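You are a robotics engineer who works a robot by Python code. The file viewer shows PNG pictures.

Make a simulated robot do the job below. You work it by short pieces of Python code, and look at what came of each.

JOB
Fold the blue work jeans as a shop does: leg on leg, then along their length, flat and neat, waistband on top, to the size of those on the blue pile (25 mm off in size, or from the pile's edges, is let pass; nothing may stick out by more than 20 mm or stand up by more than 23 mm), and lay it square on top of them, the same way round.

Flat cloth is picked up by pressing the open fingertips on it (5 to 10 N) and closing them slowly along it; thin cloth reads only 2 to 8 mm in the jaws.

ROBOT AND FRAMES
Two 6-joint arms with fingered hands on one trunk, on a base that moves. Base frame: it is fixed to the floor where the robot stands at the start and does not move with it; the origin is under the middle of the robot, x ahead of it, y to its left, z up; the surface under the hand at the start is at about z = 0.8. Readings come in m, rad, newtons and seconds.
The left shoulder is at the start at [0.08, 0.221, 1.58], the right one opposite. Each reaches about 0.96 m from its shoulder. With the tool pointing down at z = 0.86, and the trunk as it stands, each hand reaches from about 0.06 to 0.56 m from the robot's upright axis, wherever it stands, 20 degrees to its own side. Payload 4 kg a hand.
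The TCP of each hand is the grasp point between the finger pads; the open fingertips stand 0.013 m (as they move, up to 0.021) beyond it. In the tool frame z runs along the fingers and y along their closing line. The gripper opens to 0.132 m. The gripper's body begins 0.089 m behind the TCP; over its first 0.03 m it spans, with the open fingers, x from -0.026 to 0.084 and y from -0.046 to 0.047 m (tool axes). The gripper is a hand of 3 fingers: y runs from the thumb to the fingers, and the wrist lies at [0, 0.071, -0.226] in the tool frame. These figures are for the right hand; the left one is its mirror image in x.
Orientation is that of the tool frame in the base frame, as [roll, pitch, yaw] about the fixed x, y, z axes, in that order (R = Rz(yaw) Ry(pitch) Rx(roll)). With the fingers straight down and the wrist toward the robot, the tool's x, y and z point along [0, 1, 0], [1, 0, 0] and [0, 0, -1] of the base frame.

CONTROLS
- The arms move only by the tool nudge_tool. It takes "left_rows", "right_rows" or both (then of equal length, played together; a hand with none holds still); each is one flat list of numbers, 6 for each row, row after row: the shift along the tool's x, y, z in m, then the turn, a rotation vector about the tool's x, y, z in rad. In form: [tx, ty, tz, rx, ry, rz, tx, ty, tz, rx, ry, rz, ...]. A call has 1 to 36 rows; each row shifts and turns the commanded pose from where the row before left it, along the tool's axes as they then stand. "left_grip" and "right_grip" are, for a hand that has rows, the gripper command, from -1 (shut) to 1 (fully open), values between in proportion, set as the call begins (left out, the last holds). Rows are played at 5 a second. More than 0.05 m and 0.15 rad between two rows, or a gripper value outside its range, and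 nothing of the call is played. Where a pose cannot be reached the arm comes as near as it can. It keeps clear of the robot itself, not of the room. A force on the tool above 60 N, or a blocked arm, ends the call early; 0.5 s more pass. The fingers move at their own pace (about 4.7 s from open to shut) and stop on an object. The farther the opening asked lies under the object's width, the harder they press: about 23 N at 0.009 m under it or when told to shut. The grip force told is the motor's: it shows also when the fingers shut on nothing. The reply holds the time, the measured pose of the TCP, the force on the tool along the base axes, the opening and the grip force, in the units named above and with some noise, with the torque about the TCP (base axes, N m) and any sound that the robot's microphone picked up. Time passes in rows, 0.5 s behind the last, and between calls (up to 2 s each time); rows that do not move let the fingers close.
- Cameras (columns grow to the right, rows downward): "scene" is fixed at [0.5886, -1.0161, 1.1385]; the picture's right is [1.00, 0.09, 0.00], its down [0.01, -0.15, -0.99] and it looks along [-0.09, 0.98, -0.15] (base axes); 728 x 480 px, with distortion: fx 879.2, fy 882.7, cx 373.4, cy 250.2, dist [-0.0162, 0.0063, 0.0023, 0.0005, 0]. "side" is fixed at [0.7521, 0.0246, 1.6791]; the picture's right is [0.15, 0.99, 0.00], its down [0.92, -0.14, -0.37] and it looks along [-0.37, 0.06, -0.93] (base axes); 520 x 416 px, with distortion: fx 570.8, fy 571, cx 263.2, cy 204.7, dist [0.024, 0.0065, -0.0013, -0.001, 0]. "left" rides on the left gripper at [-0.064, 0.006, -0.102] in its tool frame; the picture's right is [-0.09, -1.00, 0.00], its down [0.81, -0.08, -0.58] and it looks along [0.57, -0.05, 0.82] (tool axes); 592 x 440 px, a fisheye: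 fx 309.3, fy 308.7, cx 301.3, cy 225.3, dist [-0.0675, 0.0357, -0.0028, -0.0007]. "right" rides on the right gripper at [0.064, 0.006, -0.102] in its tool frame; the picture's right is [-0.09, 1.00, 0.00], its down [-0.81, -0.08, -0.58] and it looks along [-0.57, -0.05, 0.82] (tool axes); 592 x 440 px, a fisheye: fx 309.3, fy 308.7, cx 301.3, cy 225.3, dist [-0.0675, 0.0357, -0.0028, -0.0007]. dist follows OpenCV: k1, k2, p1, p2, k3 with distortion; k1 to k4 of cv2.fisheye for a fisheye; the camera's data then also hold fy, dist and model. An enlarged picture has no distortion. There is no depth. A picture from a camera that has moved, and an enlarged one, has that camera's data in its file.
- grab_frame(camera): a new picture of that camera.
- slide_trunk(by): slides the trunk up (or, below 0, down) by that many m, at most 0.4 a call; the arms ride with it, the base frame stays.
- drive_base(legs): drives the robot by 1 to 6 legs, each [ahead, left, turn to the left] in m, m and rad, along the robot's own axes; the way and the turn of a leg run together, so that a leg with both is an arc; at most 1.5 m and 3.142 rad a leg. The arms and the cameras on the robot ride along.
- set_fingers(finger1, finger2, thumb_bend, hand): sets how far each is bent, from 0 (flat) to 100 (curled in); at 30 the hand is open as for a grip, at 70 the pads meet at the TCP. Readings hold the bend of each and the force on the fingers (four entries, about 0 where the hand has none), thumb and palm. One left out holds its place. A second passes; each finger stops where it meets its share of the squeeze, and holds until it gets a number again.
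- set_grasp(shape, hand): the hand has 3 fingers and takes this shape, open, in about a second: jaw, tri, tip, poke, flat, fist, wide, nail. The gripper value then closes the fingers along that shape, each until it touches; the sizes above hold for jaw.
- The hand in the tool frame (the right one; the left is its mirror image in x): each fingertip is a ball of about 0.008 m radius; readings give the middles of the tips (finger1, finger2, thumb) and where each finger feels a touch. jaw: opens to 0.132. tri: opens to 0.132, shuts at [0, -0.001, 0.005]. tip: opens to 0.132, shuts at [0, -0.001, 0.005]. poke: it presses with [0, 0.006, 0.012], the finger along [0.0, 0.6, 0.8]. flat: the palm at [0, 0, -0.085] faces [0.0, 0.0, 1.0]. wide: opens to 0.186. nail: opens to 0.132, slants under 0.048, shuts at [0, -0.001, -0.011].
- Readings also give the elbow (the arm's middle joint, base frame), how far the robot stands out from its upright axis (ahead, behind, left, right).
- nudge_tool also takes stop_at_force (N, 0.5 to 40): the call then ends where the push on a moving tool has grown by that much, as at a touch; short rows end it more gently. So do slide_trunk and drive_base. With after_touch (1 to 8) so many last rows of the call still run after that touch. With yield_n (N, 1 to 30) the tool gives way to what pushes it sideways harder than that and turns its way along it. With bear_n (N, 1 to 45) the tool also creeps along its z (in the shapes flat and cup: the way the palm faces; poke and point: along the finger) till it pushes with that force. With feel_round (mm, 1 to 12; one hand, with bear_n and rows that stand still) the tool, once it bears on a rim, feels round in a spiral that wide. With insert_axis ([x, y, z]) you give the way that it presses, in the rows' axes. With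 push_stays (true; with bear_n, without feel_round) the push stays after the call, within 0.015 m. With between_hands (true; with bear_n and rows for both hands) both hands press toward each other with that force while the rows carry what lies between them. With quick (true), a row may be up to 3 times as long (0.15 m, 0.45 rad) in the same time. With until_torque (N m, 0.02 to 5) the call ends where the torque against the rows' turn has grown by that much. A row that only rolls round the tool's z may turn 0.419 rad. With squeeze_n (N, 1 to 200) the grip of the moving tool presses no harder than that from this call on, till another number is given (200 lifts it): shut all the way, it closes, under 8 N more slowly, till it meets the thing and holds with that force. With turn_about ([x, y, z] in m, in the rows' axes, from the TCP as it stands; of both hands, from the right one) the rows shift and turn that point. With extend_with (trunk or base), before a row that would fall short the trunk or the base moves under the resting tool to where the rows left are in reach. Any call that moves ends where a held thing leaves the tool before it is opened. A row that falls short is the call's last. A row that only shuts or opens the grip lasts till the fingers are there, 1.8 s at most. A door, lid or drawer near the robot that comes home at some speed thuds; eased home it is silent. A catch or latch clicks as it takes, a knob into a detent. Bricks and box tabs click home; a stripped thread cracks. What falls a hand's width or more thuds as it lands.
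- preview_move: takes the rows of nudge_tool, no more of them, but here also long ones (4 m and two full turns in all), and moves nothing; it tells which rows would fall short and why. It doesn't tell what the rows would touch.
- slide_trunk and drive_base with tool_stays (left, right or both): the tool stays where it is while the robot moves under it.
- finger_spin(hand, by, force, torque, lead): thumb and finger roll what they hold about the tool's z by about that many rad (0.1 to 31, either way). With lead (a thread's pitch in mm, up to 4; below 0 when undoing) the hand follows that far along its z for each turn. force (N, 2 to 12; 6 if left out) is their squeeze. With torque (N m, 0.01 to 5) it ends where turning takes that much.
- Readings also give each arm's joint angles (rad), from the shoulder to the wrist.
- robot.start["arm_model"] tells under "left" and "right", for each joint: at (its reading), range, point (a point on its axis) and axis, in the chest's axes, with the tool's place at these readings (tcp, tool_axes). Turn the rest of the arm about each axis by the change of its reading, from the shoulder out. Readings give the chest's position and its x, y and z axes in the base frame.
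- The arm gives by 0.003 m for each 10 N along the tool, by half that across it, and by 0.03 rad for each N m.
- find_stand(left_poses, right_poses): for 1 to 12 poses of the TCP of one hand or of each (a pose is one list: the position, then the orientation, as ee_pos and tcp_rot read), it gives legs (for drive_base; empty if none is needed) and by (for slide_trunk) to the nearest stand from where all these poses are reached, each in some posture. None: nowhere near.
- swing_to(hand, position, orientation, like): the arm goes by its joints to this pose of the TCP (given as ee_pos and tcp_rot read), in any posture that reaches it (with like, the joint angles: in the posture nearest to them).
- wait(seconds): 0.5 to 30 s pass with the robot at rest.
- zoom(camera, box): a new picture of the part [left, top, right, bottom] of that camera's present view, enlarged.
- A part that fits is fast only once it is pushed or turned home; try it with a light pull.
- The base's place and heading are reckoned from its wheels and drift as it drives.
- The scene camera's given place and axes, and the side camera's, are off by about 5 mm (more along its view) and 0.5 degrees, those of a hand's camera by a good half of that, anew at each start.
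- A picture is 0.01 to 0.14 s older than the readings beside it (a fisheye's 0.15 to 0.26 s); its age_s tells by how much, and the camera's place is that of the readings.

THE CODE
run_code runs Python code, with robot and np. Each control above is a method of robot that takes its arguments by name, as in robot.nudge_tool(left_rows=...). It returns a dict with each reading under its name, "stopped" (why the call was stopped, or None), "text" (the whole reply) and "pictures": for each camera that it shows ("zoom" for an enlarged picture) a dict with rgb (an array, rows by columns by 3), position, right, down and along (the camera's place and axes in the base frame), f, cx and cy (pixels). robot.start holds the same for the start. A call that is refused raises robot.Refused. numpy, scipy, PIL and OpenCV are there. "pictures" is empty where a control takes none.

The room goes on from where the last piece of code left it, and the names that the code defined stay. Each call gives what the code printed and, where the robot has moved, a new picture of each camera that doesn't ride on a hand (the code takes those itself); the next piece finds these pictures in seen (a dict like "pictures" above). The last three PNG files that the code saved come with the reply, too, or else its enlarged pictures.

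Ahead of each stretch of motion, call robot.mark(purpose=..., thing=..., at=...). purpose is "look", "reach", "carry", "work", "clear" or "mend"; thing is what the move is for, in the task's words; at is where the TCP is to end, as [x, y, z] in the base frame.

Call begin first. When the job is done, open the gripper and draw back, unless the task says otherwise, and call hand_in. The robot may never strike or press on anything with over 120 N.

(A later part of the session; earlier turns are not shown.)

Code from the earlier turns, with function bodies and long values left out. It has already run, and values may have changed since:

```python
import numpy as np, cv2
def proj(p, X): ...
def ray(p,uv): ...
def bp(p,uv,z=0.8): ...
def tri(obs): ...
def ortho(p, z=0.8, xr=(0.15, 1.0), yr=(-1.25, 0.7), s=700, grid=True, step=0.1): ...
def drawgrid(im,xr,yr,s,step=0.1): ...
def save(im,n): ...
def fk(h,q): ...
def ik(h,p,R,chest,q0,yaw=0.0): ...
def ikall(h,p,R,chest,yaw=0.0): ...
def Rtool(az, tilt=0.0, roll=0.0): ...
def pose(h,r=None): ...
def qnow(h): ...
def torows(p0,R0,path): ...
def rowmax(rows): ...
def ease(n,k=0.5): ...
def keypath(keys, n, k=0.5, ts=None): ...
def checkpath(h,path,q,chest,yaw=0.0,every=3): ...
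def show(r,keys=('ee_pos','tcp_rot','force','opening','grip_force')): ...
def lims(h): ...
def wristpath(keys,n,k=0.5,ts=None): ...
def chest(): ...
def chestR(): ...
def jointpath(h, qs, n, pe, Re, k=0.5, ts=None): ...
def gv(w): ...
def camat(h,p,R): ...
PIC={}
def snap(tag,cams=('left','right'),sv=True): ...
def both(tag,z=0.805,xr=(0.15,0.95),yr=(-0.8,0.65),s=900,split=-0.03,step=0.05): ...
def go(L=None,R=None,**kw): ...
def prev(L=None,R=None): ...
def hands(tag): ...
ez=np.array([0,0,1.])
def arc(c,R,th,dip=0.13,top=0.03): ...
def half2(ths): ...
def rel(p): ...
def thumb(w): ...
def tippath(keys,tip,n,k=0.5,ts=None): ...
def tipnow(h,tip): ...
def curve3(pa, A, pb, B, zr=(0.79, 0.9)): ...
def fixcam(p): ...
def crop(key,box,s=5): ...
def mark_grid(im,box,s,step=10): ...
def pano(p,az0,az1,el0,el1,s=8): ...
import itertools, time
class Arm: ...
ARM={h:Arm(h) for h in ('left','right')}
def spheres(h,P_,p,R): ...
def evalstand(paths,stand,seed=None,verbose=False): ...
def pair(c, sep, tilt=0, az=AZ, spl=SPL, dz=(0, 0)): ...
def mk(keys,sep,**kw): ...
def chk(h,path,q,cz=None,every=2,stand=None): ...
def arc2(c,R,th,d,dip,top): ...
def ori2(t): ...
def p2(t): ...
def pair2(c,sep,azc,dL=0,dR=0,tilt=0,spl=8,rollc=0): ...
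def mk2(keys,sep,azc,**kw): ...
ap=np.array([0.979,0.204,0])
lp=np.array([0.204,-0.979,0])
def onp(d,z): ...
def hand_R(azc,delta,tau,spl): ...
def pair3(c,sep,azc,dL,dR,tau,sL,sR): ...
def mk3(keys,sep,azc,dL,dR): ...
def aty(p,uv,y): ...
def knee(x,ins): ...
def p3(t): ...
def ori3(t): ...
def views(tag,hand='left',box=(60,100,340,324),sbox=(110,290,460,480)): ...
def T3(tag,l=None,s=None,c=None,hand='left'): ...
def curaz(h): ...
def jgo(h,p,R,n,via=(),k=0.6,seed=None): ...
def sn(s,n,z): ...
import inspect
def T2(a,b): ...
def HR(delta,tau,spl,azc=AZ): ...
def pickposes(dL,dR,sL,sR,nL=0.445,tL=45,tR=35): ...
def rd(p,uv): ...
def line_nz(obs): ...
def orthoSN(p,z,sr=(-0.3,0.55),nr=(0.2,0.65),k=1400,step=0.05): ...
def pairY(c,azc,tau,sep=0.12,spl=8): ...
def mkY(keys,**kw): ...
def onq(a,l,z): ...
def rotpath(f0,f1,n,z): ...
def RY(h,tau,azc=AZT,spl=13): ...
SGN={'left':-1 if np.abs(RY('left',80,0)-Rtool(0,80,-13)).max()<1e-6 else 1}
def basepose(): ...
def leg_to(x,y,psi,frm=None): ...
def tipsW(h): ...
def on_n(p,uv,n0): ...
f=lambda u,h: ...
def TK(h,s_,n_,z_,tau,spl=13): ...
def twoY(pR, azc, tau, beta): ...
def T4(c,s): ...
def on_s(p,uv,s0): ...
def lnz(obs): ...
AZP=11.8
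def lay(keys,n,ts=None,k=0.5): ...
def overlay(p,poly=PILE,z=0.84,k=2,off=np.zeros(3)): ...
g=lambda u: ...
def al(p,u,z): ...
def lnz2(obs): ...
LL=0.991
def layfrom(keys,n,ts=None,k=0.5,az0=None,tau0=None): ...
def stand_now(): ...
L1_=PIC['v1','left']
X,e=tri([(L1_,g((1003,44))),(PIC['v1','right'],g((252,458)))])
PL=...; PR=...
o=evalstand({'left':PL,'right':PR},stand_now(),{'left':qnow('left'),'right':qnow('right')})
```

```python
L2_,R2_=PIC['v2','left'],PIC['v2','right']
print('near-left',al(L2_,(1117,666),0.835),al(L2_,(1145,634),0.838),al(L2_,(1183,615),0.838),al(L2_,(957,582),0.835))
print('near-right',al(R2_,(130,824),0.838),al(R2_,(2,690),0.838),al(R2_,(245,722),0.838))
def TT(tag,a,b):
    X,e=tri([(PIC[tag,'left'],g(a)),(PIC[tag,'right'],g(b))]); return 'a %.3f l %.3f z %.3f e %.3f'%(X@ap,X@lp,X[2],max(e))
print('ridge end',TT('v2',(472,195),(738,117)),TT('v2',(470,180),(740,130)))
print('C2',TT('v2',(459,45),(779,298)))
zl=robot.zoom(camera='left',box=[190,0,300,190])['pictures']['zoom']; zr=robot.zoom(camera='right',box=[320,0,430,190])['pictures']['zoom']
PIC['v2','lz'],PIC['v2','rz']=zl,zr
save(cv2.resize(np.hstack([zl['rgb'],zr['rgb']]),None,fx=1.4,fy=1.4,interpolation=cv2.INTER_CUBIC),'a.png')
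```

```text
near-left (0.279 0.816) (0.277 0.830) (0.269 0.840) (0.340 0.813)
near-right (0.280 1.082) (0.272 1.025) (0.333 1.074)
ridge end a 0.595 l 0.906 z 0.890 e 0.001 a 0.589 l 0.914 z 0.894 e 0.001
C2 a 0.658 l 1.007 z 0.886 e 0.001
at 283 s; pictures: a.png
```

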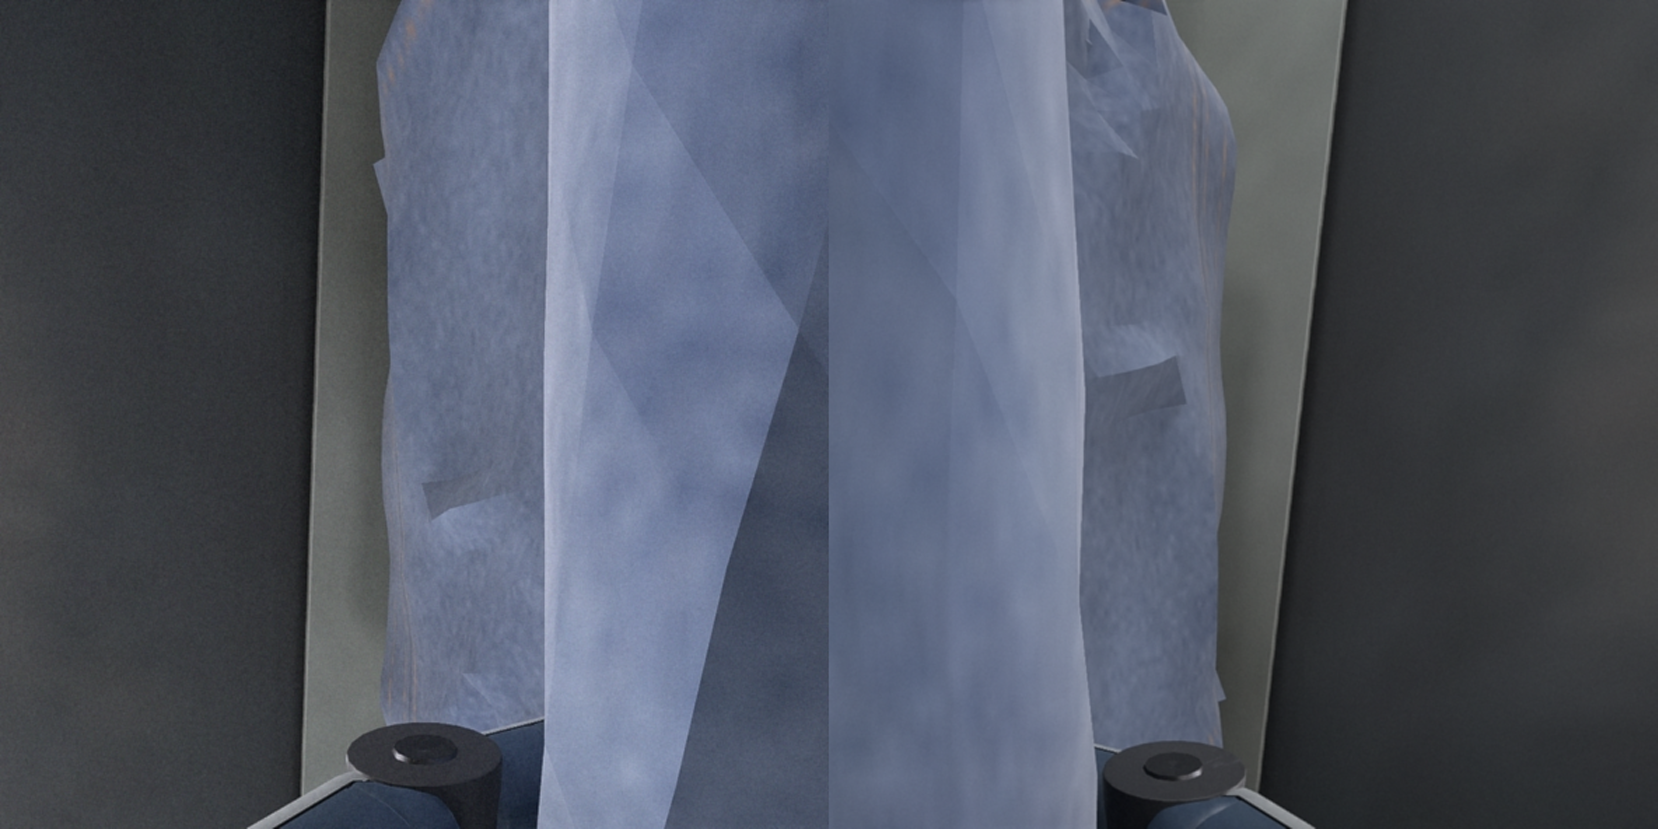

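```python
PL,PR=layfrom([(0.376,LL,0.903,AZP,57,22),(0.352,LL,0.889,AZP,55,8)],10,ts=[0,1,1.9],k=0.6,az0=AZP,tau0=58)
o=evalstand({'left':PL,'right':PR},stand_now(),{'left':qnow('left'),'right':qnow('right')}); print(o and o[:2])
if prev(PL,PR):
    r=show(go(PL,PR))
    snap('v3',sv=False)
    PILE=[(0.273,0.818),(0.39,0.803),(0.647,0.805),(0.647,0.985),(0.611,0.995),(0.611,1.059),(0.43,1.062),(0.273,1.081),(0.273,0.818)]
    save(overlay(PIC['v3','left'],PILE),'a.png'); save(overlay(PIC['v3','right'],PILE),'b.png')
    for h in ('left','right'): print(h,pose(h)[0]@ap,pose(h)[0]@lp)
```

```text
(np.float64(0.9157102094175955), np.float64(0.01150793110570459))
L (10, np.float64(0.0103), np.float64(0.01))
R (10, np.float64(0.0089), np.float64(0.009))
every row is in reach
t 285.5 stopped: None
  left {'ee_pos': [0.4951, -0.7727, 0.8927], 'tcp_rot': [2.167, 0.125, 1.588], 'force': [3.2, 0.0, 0.2], 'opening': 0.0022, 'grip_force': 19.7}
  right {'ee_pos': [0.5465, -0.8978, 0.889], 'tcp_rot': [2.166, -0.131, 1.963], 'force': [3.9, 2.6, 2.0], 'opening': 0.0083, 'grip_force': 22.7}
  chest [0.028, -0.7905, 1.5853] base [0.0236, -0.791, 0.004]
left 0.3270721 0.8574737
right 0.35187229999999997 0.9904322
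at 286 s; pictures: scene, side, a.png, b.png
```

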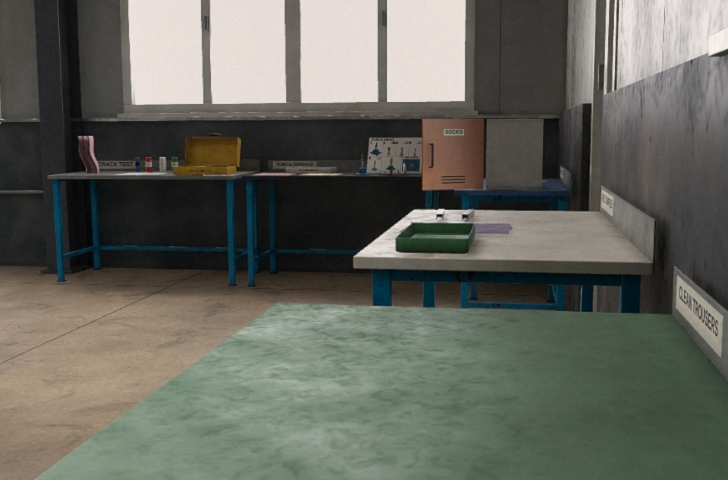

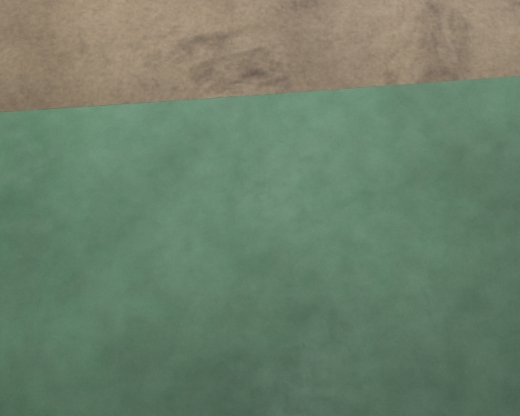

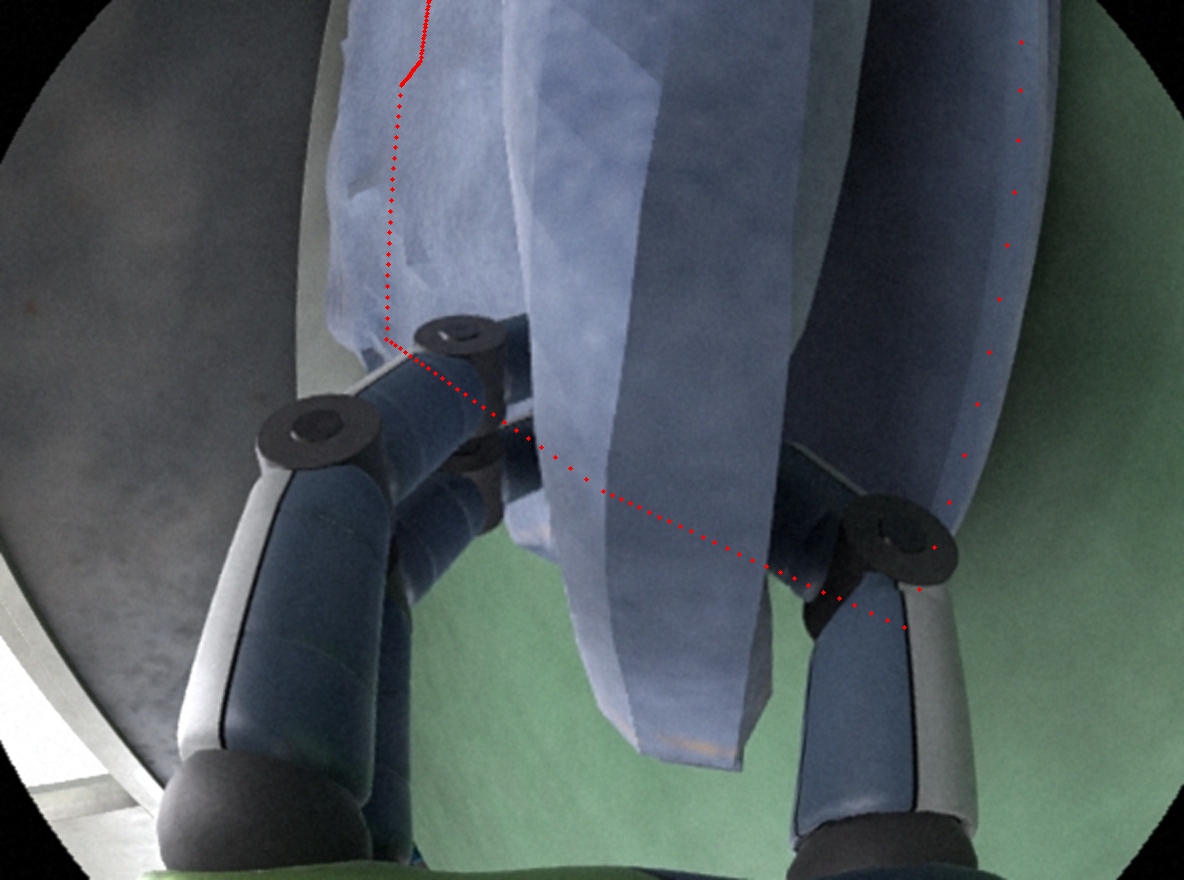

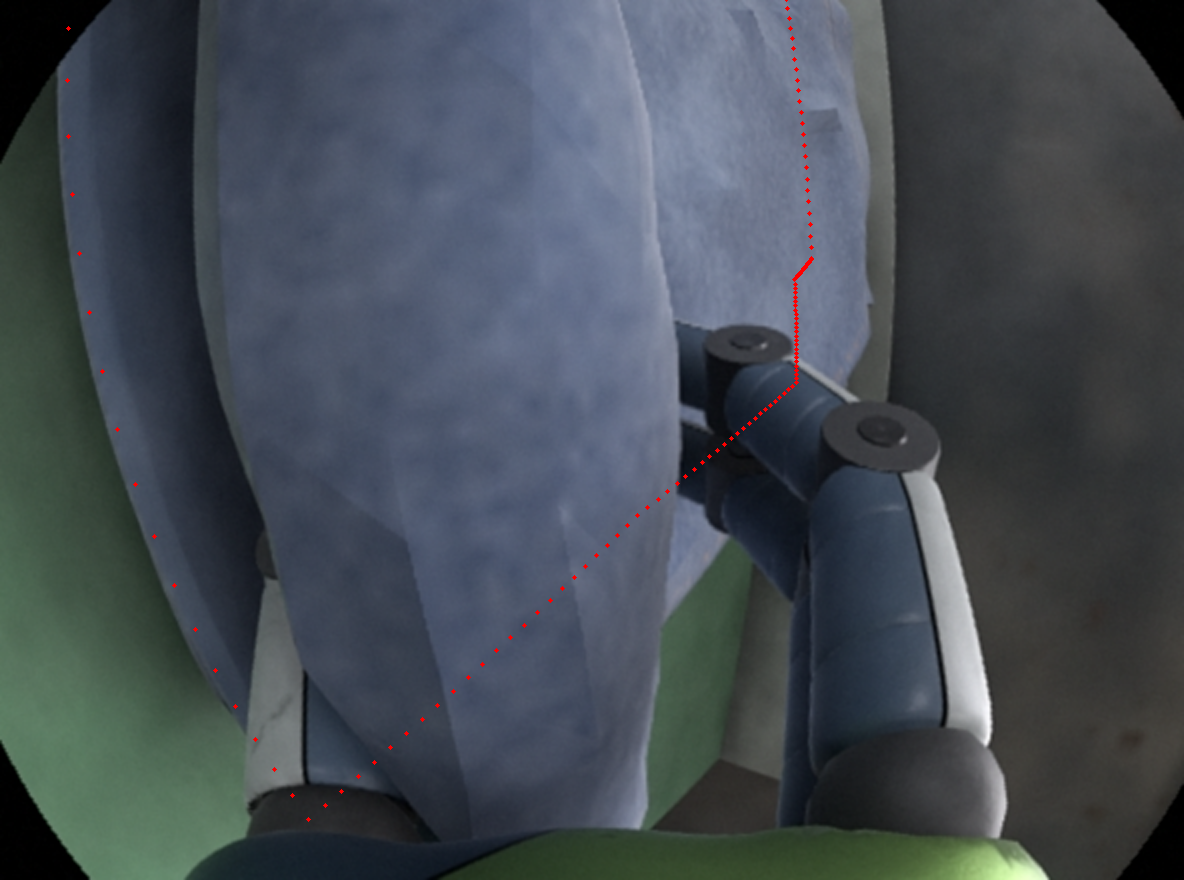

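```python
print('C2',TT('v3',(341,40),(874,305)))
print('ridge end',TT('v3',(351,199),(836,109)),TT('v3',(348,184),(840,130)))
print('near edge',[al(PIC['v3','left'],u,0.838) for u in [(1048,50),(1040,200),(1005,380),(962,520)]],[al(PIC['v3','right'],u,0.838) for u in [(57,90),(70,270),(135,520),(240,725)]])
zl=robot.zoom(camera='left',box=[130,0,280,200])['pictures']['zoom']; zr=robot.zoom(camera='right',box=[310,0,460,200])['pictures']['zoom']
PIC['v3','lz'],PIC['v3','rz']=zl,zr
save(cv2.resize(np.hstack([zl['rgb'],zr['rgb']]),None,fx=1.4,fy=1.4,interpolation=cv2.INTER_CUBIC),'a.png')
```

```text
C2 a 0.612 l 1.007 z 0.891 e 0.002
ridge end a 0.549 l 0.903 z 0.889 e 0.002 a 0.563 l 0.911 z 0.888 e 0.002
near edge ['(0.268 0.949)', '(0.268 0.917)', '(0.269 0.879)', '(0.270 0.848)'] ['(0.271 0.906)', '(0.271 0.941)', '(0.271 0.989)', '(0.272 1.044)']
at 286 s; pictures: a.png
```

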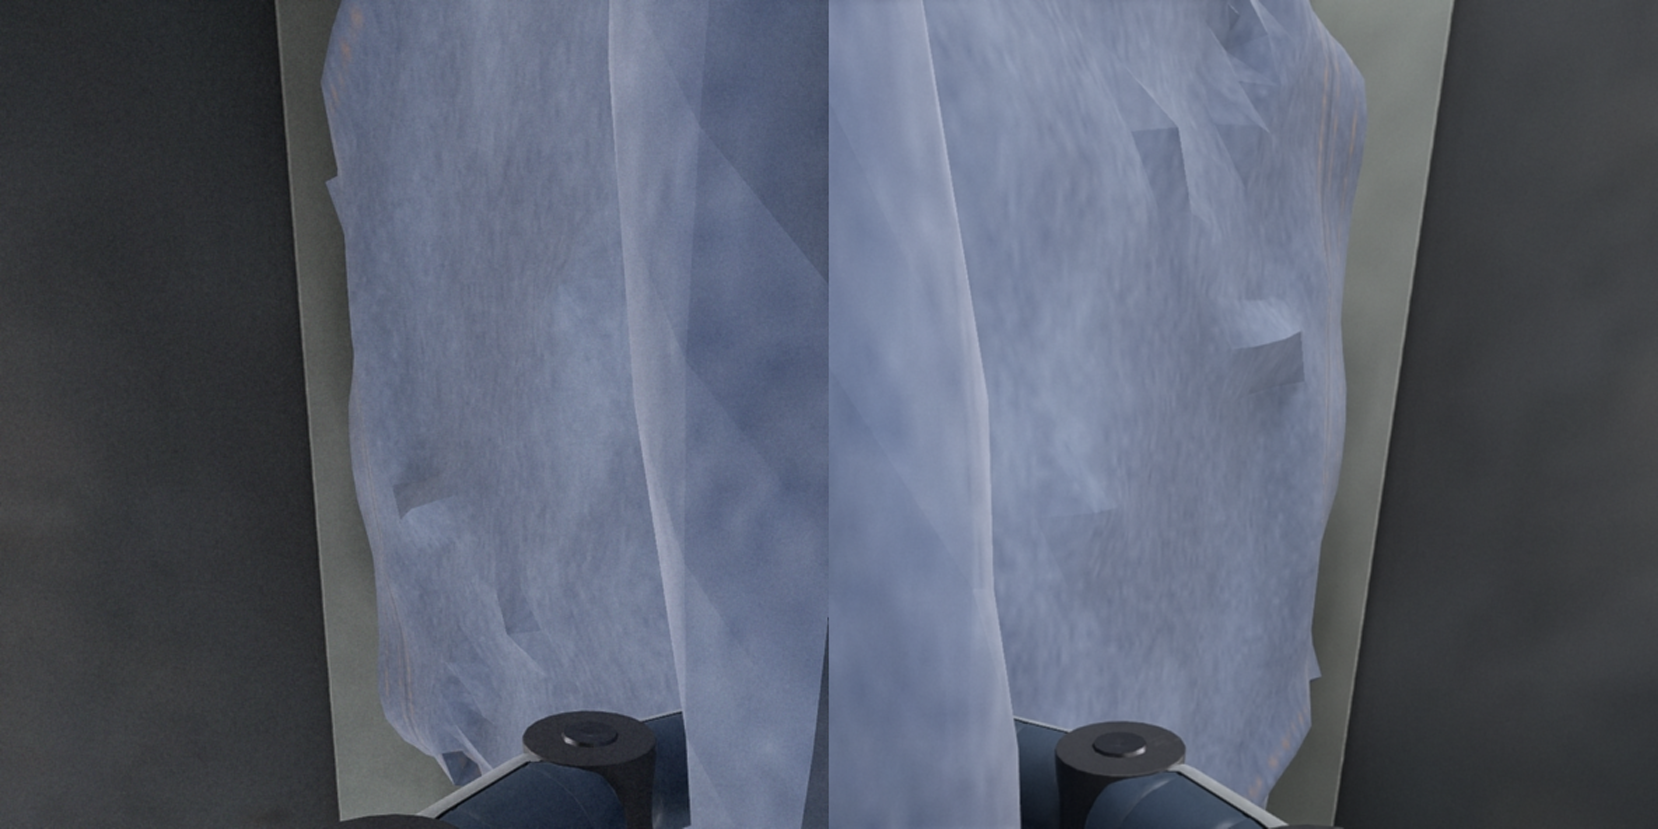

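```python
paths={}
for h,w0,dl in (('left',0.002,-0.088),('right',0.008,0.122)):
    p,R=pose(h); th0=p+R@thumb(w0); path=[]
    for i in range(1,9):
        w=min(0.05,w0+0.0056*(i+0.5)); path.append((th0-R@thumb(w),R))
    p1=th0-R@thumb(0.05)
    for t in ease(14,0.5): path.append((p1+lp*dl*t-ap*0.006*t,R))
    paths[h]=path
if prev(paths['left'],paths['right']):
    robot.mark(purpose='clear',thing='blue work jeans',at=[float(v) for v in paths['right'][-1][0]])
    r=show(go(paths['left'],paths['right'],left_grip=gv(0.05),right_grip=gv(0.05)))
    snap('v4',sv=False)
    save(overlay(PIC['v4','left'],PILE),'a.png'); save(overlay(PIC['v4','right'],PILE),'b.png')
```

```text
L (22, np.float64(0.0081), np.float64(0.0))
R (22, np.float64(0.0112), np.float64(0.0))
every row is in reach
t 290.5 stopped: None
  left {'ee_pos': [0.4845, -0.6854, 0.9125], 'tcp_rot': [2.169, 0.125, 1.588], 'force': [1.2, -0.3, 1.3], 'opening': 0.0496, 'grip_force': 0.0}
  right {'ee_pos': [0.5767, -1.0166, 0.9066], 'tcp_rot': [2.171, -0.132, 1.965], 'force': [2.8, 1.7, 3.1], 'opening': 0.0506, 'grip_force': 0.0}
  chest [0.0271, -0.7907, 1.5853] base [0.0236, -0.791, 0.004]
at 290 s; pictures: scene, side, a.png, b.png
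```

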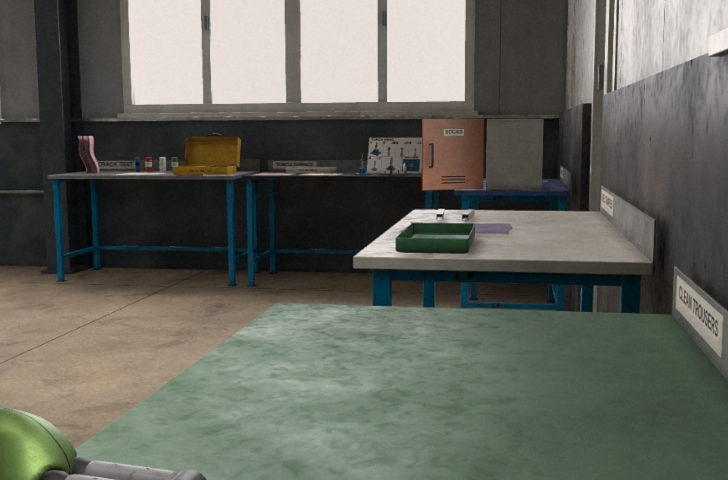

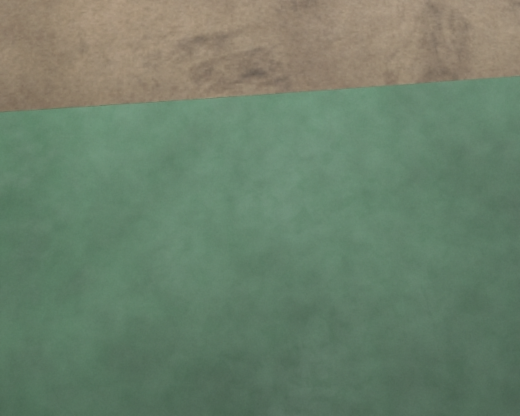

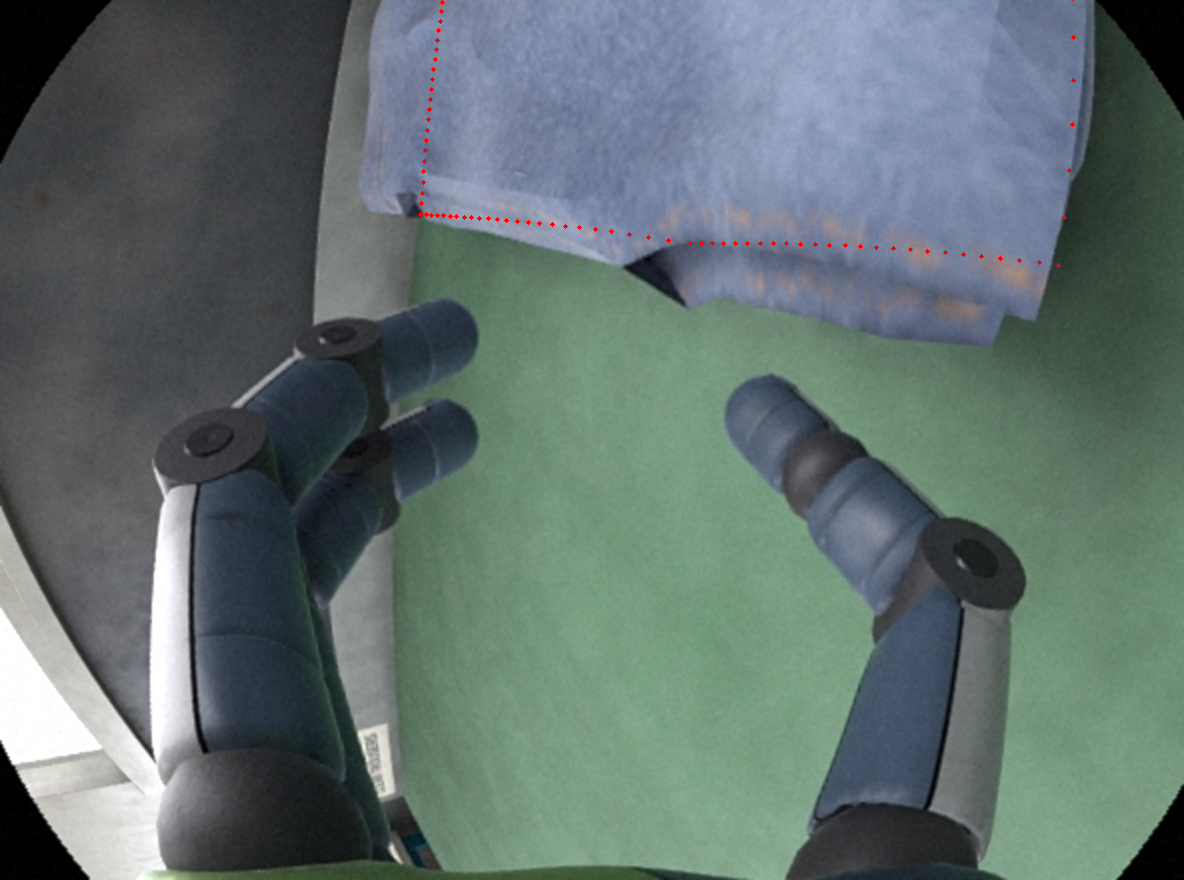

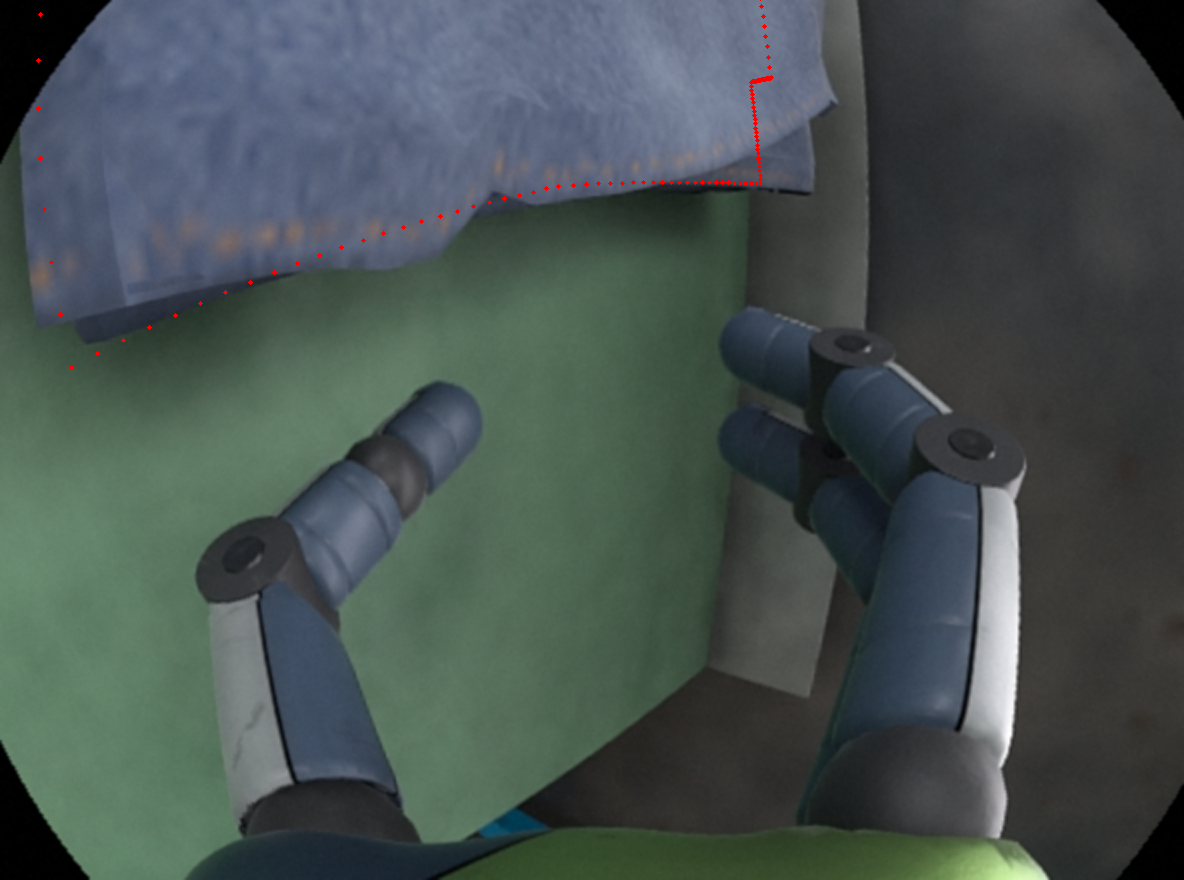

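```python
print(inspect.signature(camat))
def cam_for(h,p,R):
    ref=PIC['v4',h]; p0,R0=V4P[h]; c=dict(ref); M=R@R0.T
    c['position']=p+M@(np.array(ref['position'])-p0)
    for k in ('right','down','along'): c[k]=M@np.array(ref[k])
    return c
V4P={h:pose(h) for h in ('left','right')}
corn=np.array([onq(a,l,0.87) for a,l in [(0.26,0.79),(0.26,1.09),(0.66,0.79),(0.66,1.07)]])
cand={}
for h,sg,l0 in (('left',-1,0.935),('right',1,0.935)):
    best=[]
    for a,dl,z,tau,ro in itertools.product((0.25,0.32,0.39),(0.13,0.17,0.21),(1.05,1.10,1.15),(42,50,58),(35,45,55)):
        p=onq(a,l0+sg*dl,z); R=Rtool(AZP,tau,ro*SGN[h]); U=proj(cam_for(h,p,R),corn).reshape(-1,2)
        m=min(U[:,1].min(),(285-np.linalg.norm(U-[301,225],axis=1)).min(),300-U[:,1].max())
        if m<8: continue
        q,e,P_,_,_=ARM[h].ik(chestR().T@(p-chest()),chestR().T@R,qnow(h),it=80); mar=np.minimum(q-ARM[h].lo,ARM[h].hi-q).min()
        if e<0.001 and mar>0.08: best.append((round(float(np.abs(q-qnow(h)).max()),2),round(float(m)),a,dl,z,tau,ro,round(float(mar),2)))
    best.sort(); print(h,len(best)); [print('  ',b) for b in best[:8]]
```

```text
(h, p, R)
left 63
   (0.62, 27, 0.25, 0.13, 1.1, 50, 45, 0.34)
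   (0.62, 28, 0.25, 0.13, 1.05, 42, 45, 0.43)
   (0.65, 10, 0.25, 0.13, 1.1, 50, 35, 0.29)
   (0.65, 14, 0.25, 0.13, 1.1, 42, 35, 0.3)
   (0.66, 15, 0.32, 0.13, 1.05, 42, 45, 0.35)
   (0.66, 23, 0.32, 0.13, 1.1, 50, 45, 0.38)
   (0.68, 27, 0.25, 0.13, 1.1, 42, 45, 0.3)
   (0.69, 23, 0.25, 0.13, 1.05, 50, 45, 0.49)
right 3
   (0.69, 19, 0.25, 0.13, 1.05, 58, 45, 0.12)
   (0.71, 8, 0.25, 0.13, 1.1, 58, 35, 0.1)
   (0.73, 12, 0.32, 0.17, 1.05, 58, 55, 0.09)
at 290 s; pictures: none, as the robot has not moved
```

```python
tL=onq(0.27,0.80,1.10); tR=onq(0.25,1.065,1.05)
pl,pr=pose('left')[0],pose('right')[0]
PL=keypath([[*pl,AZP,55,13*SGN['left']],[*onq(0.315,0.765,0.97),AZP,54,20*SGN['left']],[*tL,AZP,49,45*SGN['left']]],14,ts=[0,1,2.4])
PR=keypath([[*pr,AZP,55,13*SGN['right']],[*onq(0.335,1.115,0.96),AZP,56,20*SGN['right']],[*tR,AZP,58,45*SGN['right']]],14,ts=[0,1,2.4])
o=evalstand({'left':PL,'right':PR},stand_now(),{'left':qnow('left'),'right':qnow('right')}); print(o and o[:2])
if prev(PL,PR):
    robot.mark(purpose='clear',thing='blue work jeans',at=[float(v) for v in tR])
    r=show(go(PL,PR,left_grip=1,right_grip=1))
    snap('v5',sv=False)
    save(overlay(PIC['v5','left'],PILE),'a.png'); save(overlay(PIC['v5','right'],PILE),'b.png')
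```

```text
(np.float64(0.12020045074209706), np.float64(0.05146975800657269))
L (14, np.float64(0.0208), np.float64(0.066))
R (14, np.float64(0.0197), np.float64(0.065))
every row is in reach
t 294.4 stopped: None
  left {'ee_pos': [0.428, -0.7276, 1.1005], 'tcp_rot': [2.125, 0.482, 1.134], 'force': [2.8, -0.3, 1.5], 'opening': 0.1306, 'grip_force': 0.1}
  right {'ee_pos': [0.4624, -0.9914, 1.0489], 'tcp_rot': [1.987, -0.384, 2.473], 'force': [2.8, 1.0, 2.7], 'opening': 0.1312, 'grip_force': 0.1}
  chest [0.0264, -0.7907, 1.5853] base [0.0236, -0.791, 0.004]
at 294 s; pictures: scene, side, a.png, b.png
```

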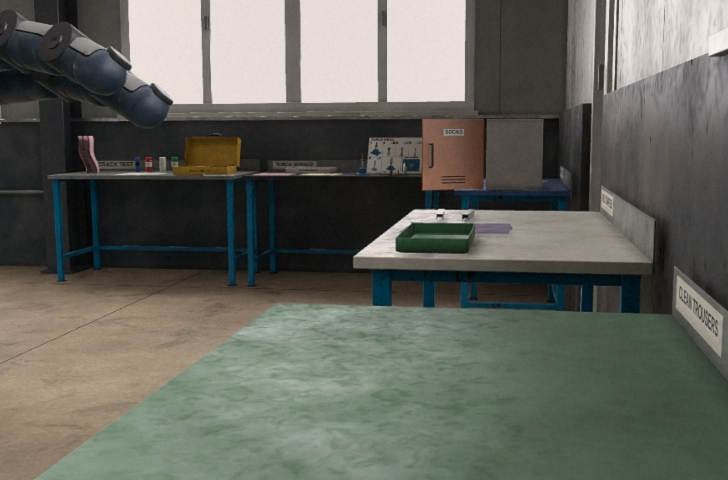

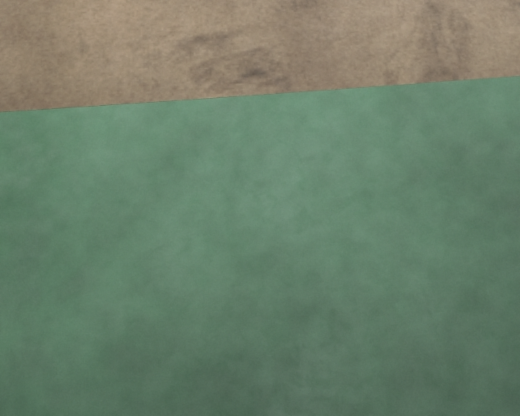

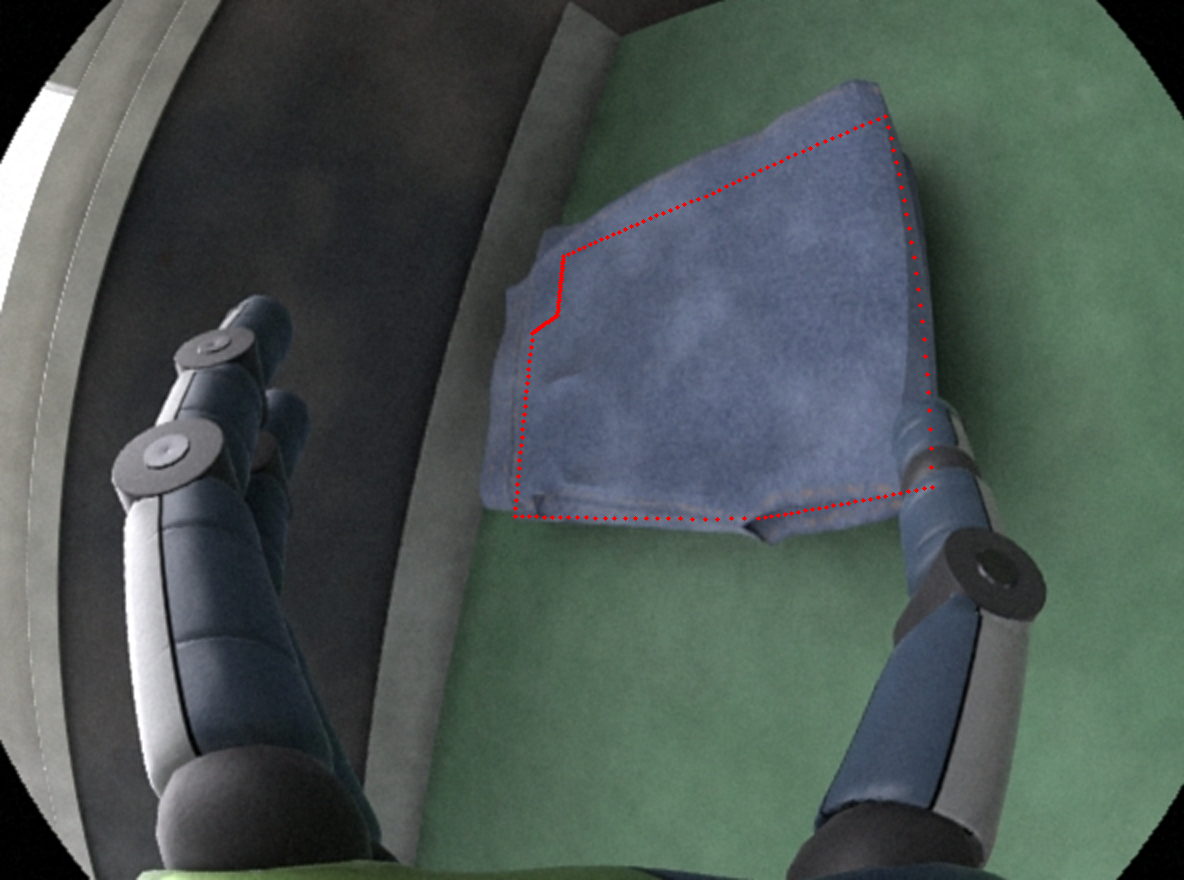

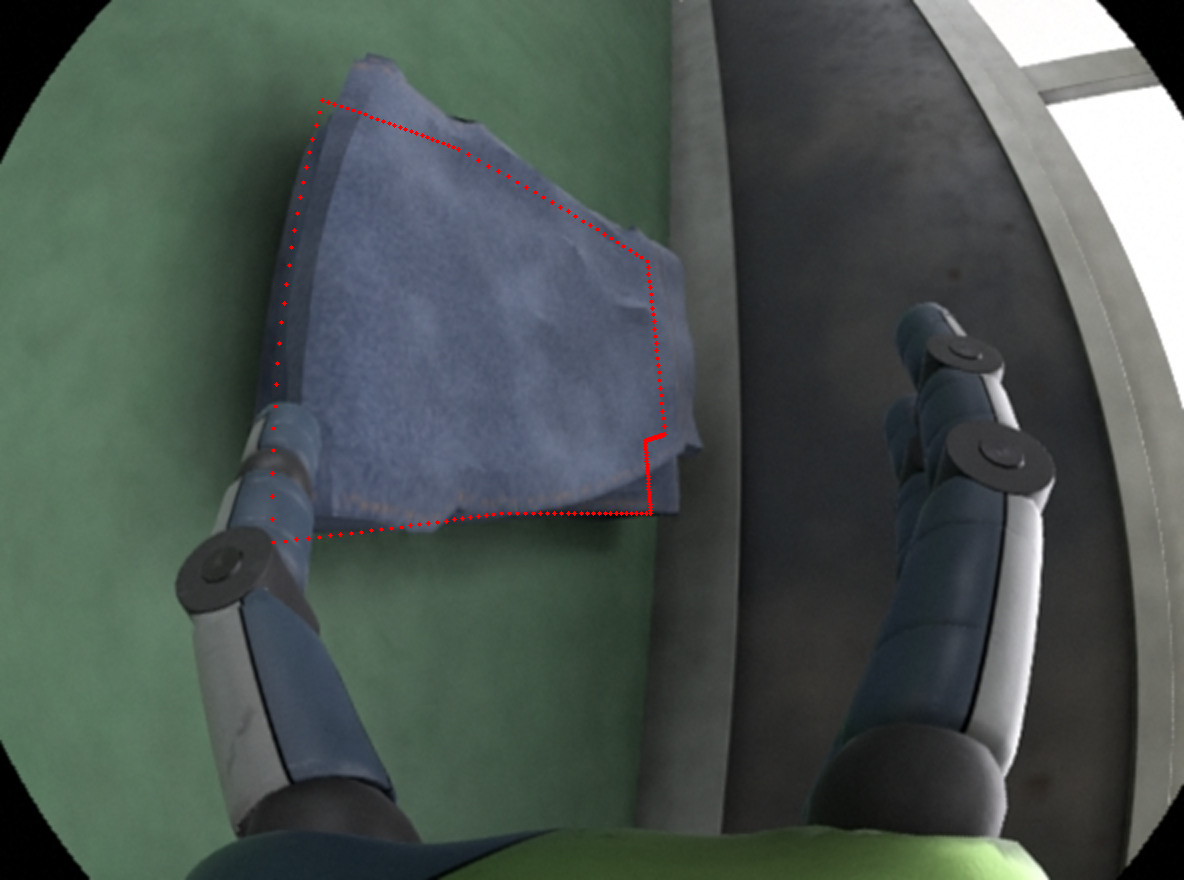

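```python
zl=robot.zoom(camera='left',box=[225,25,485,285])['pictures']['zoom']; zr=robot.zoom(camera='right',box=[110,15,370,280])['pictures']['zoom']
PIC['v5','lz'],PIC['v5','rz']=zl,zr; print(zl['rgb'].shape,zr['rgb'].shape,zl['f'],zr['f'])
AR=(0.23,0.69); LR=(0.76,1.12)
def orthoP(p,z,k=2000,rgb=None):
    as_=AR[1]-np.arange(int((AR[1]-AR[0])*k))/k; ls=LR[0]+np.arange(int((LR[1]-LR[0])*k))/k
    Lg,Ag=np.meshgrid(ls,as_); X=Ag[...,None]*ap+Lg[...,None]*lp+np.asarray(z)[...,None]*ez*np.ones_like(Ag)[...,None]
    U=proj(p,X).astype(np.float32); return cv2.remap(np.ascontiguousarray(p['rgb'] if rgb is None else rgb),U[...,0],U[...,1],cv2.INTER_CUBIC)
def deco(im,k=2000):
    im=np.clip(im.astype(float)*1.5-25,0,255).astype(np.uint8).copy()
    pts=np.array([[(l-LR[0])*k,(AR[1]-a)*k] for a,l in PILE],np.int32); cv2.polylines(im,[pts],False,(255,0,0),1)
    for a in np.arange(0.25,0.69,0.05): cv2.putText(im,'%.2f-'%a,(0,int((AR[1]-a)*k)+4),0,0.4,(255,255,0),1)
    for l in np.arange(0.8,1.12,0.05): cv2.putText(im,'|%.2f'%l,(int((l-LR[0])*k),12),0,0.4,(255,255,0),1)
    return im
PILE=[(0.279,0.816),(0.34,0.812),(0.39,0.803),(0.647,0.805),(0.647,0.985),(0.611,0.995),(0.611,1.059),(0.43,1.062),(0.278,1.081),(0.27,1.05),(0.27,0.84),(0.279,0.816)]
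save(np.hstack([deco(orthoP(zl,0.872)),deco(orthoP(zr,0.872))]),'a.png')
save(cv2.resize(np.clip(zl['rgb']*1.4-15,0,255).astype(np.uint8),None,fx=2,fy=2,interpolation=cv2.INTER_CUBIC),'b.png'); save(cv2.resize(np.clip(zr['rgb']*1.5-15,0,255).astype(np.uint8),None,fx=2,fy=2,interpolation=cv2.INTER_CUBIC),'c.png')
```

```text
(592, 592, 3) (592, 592, 3) 502.5 471.8
at 294 s; pictures: a.png, b.png, c.png
```

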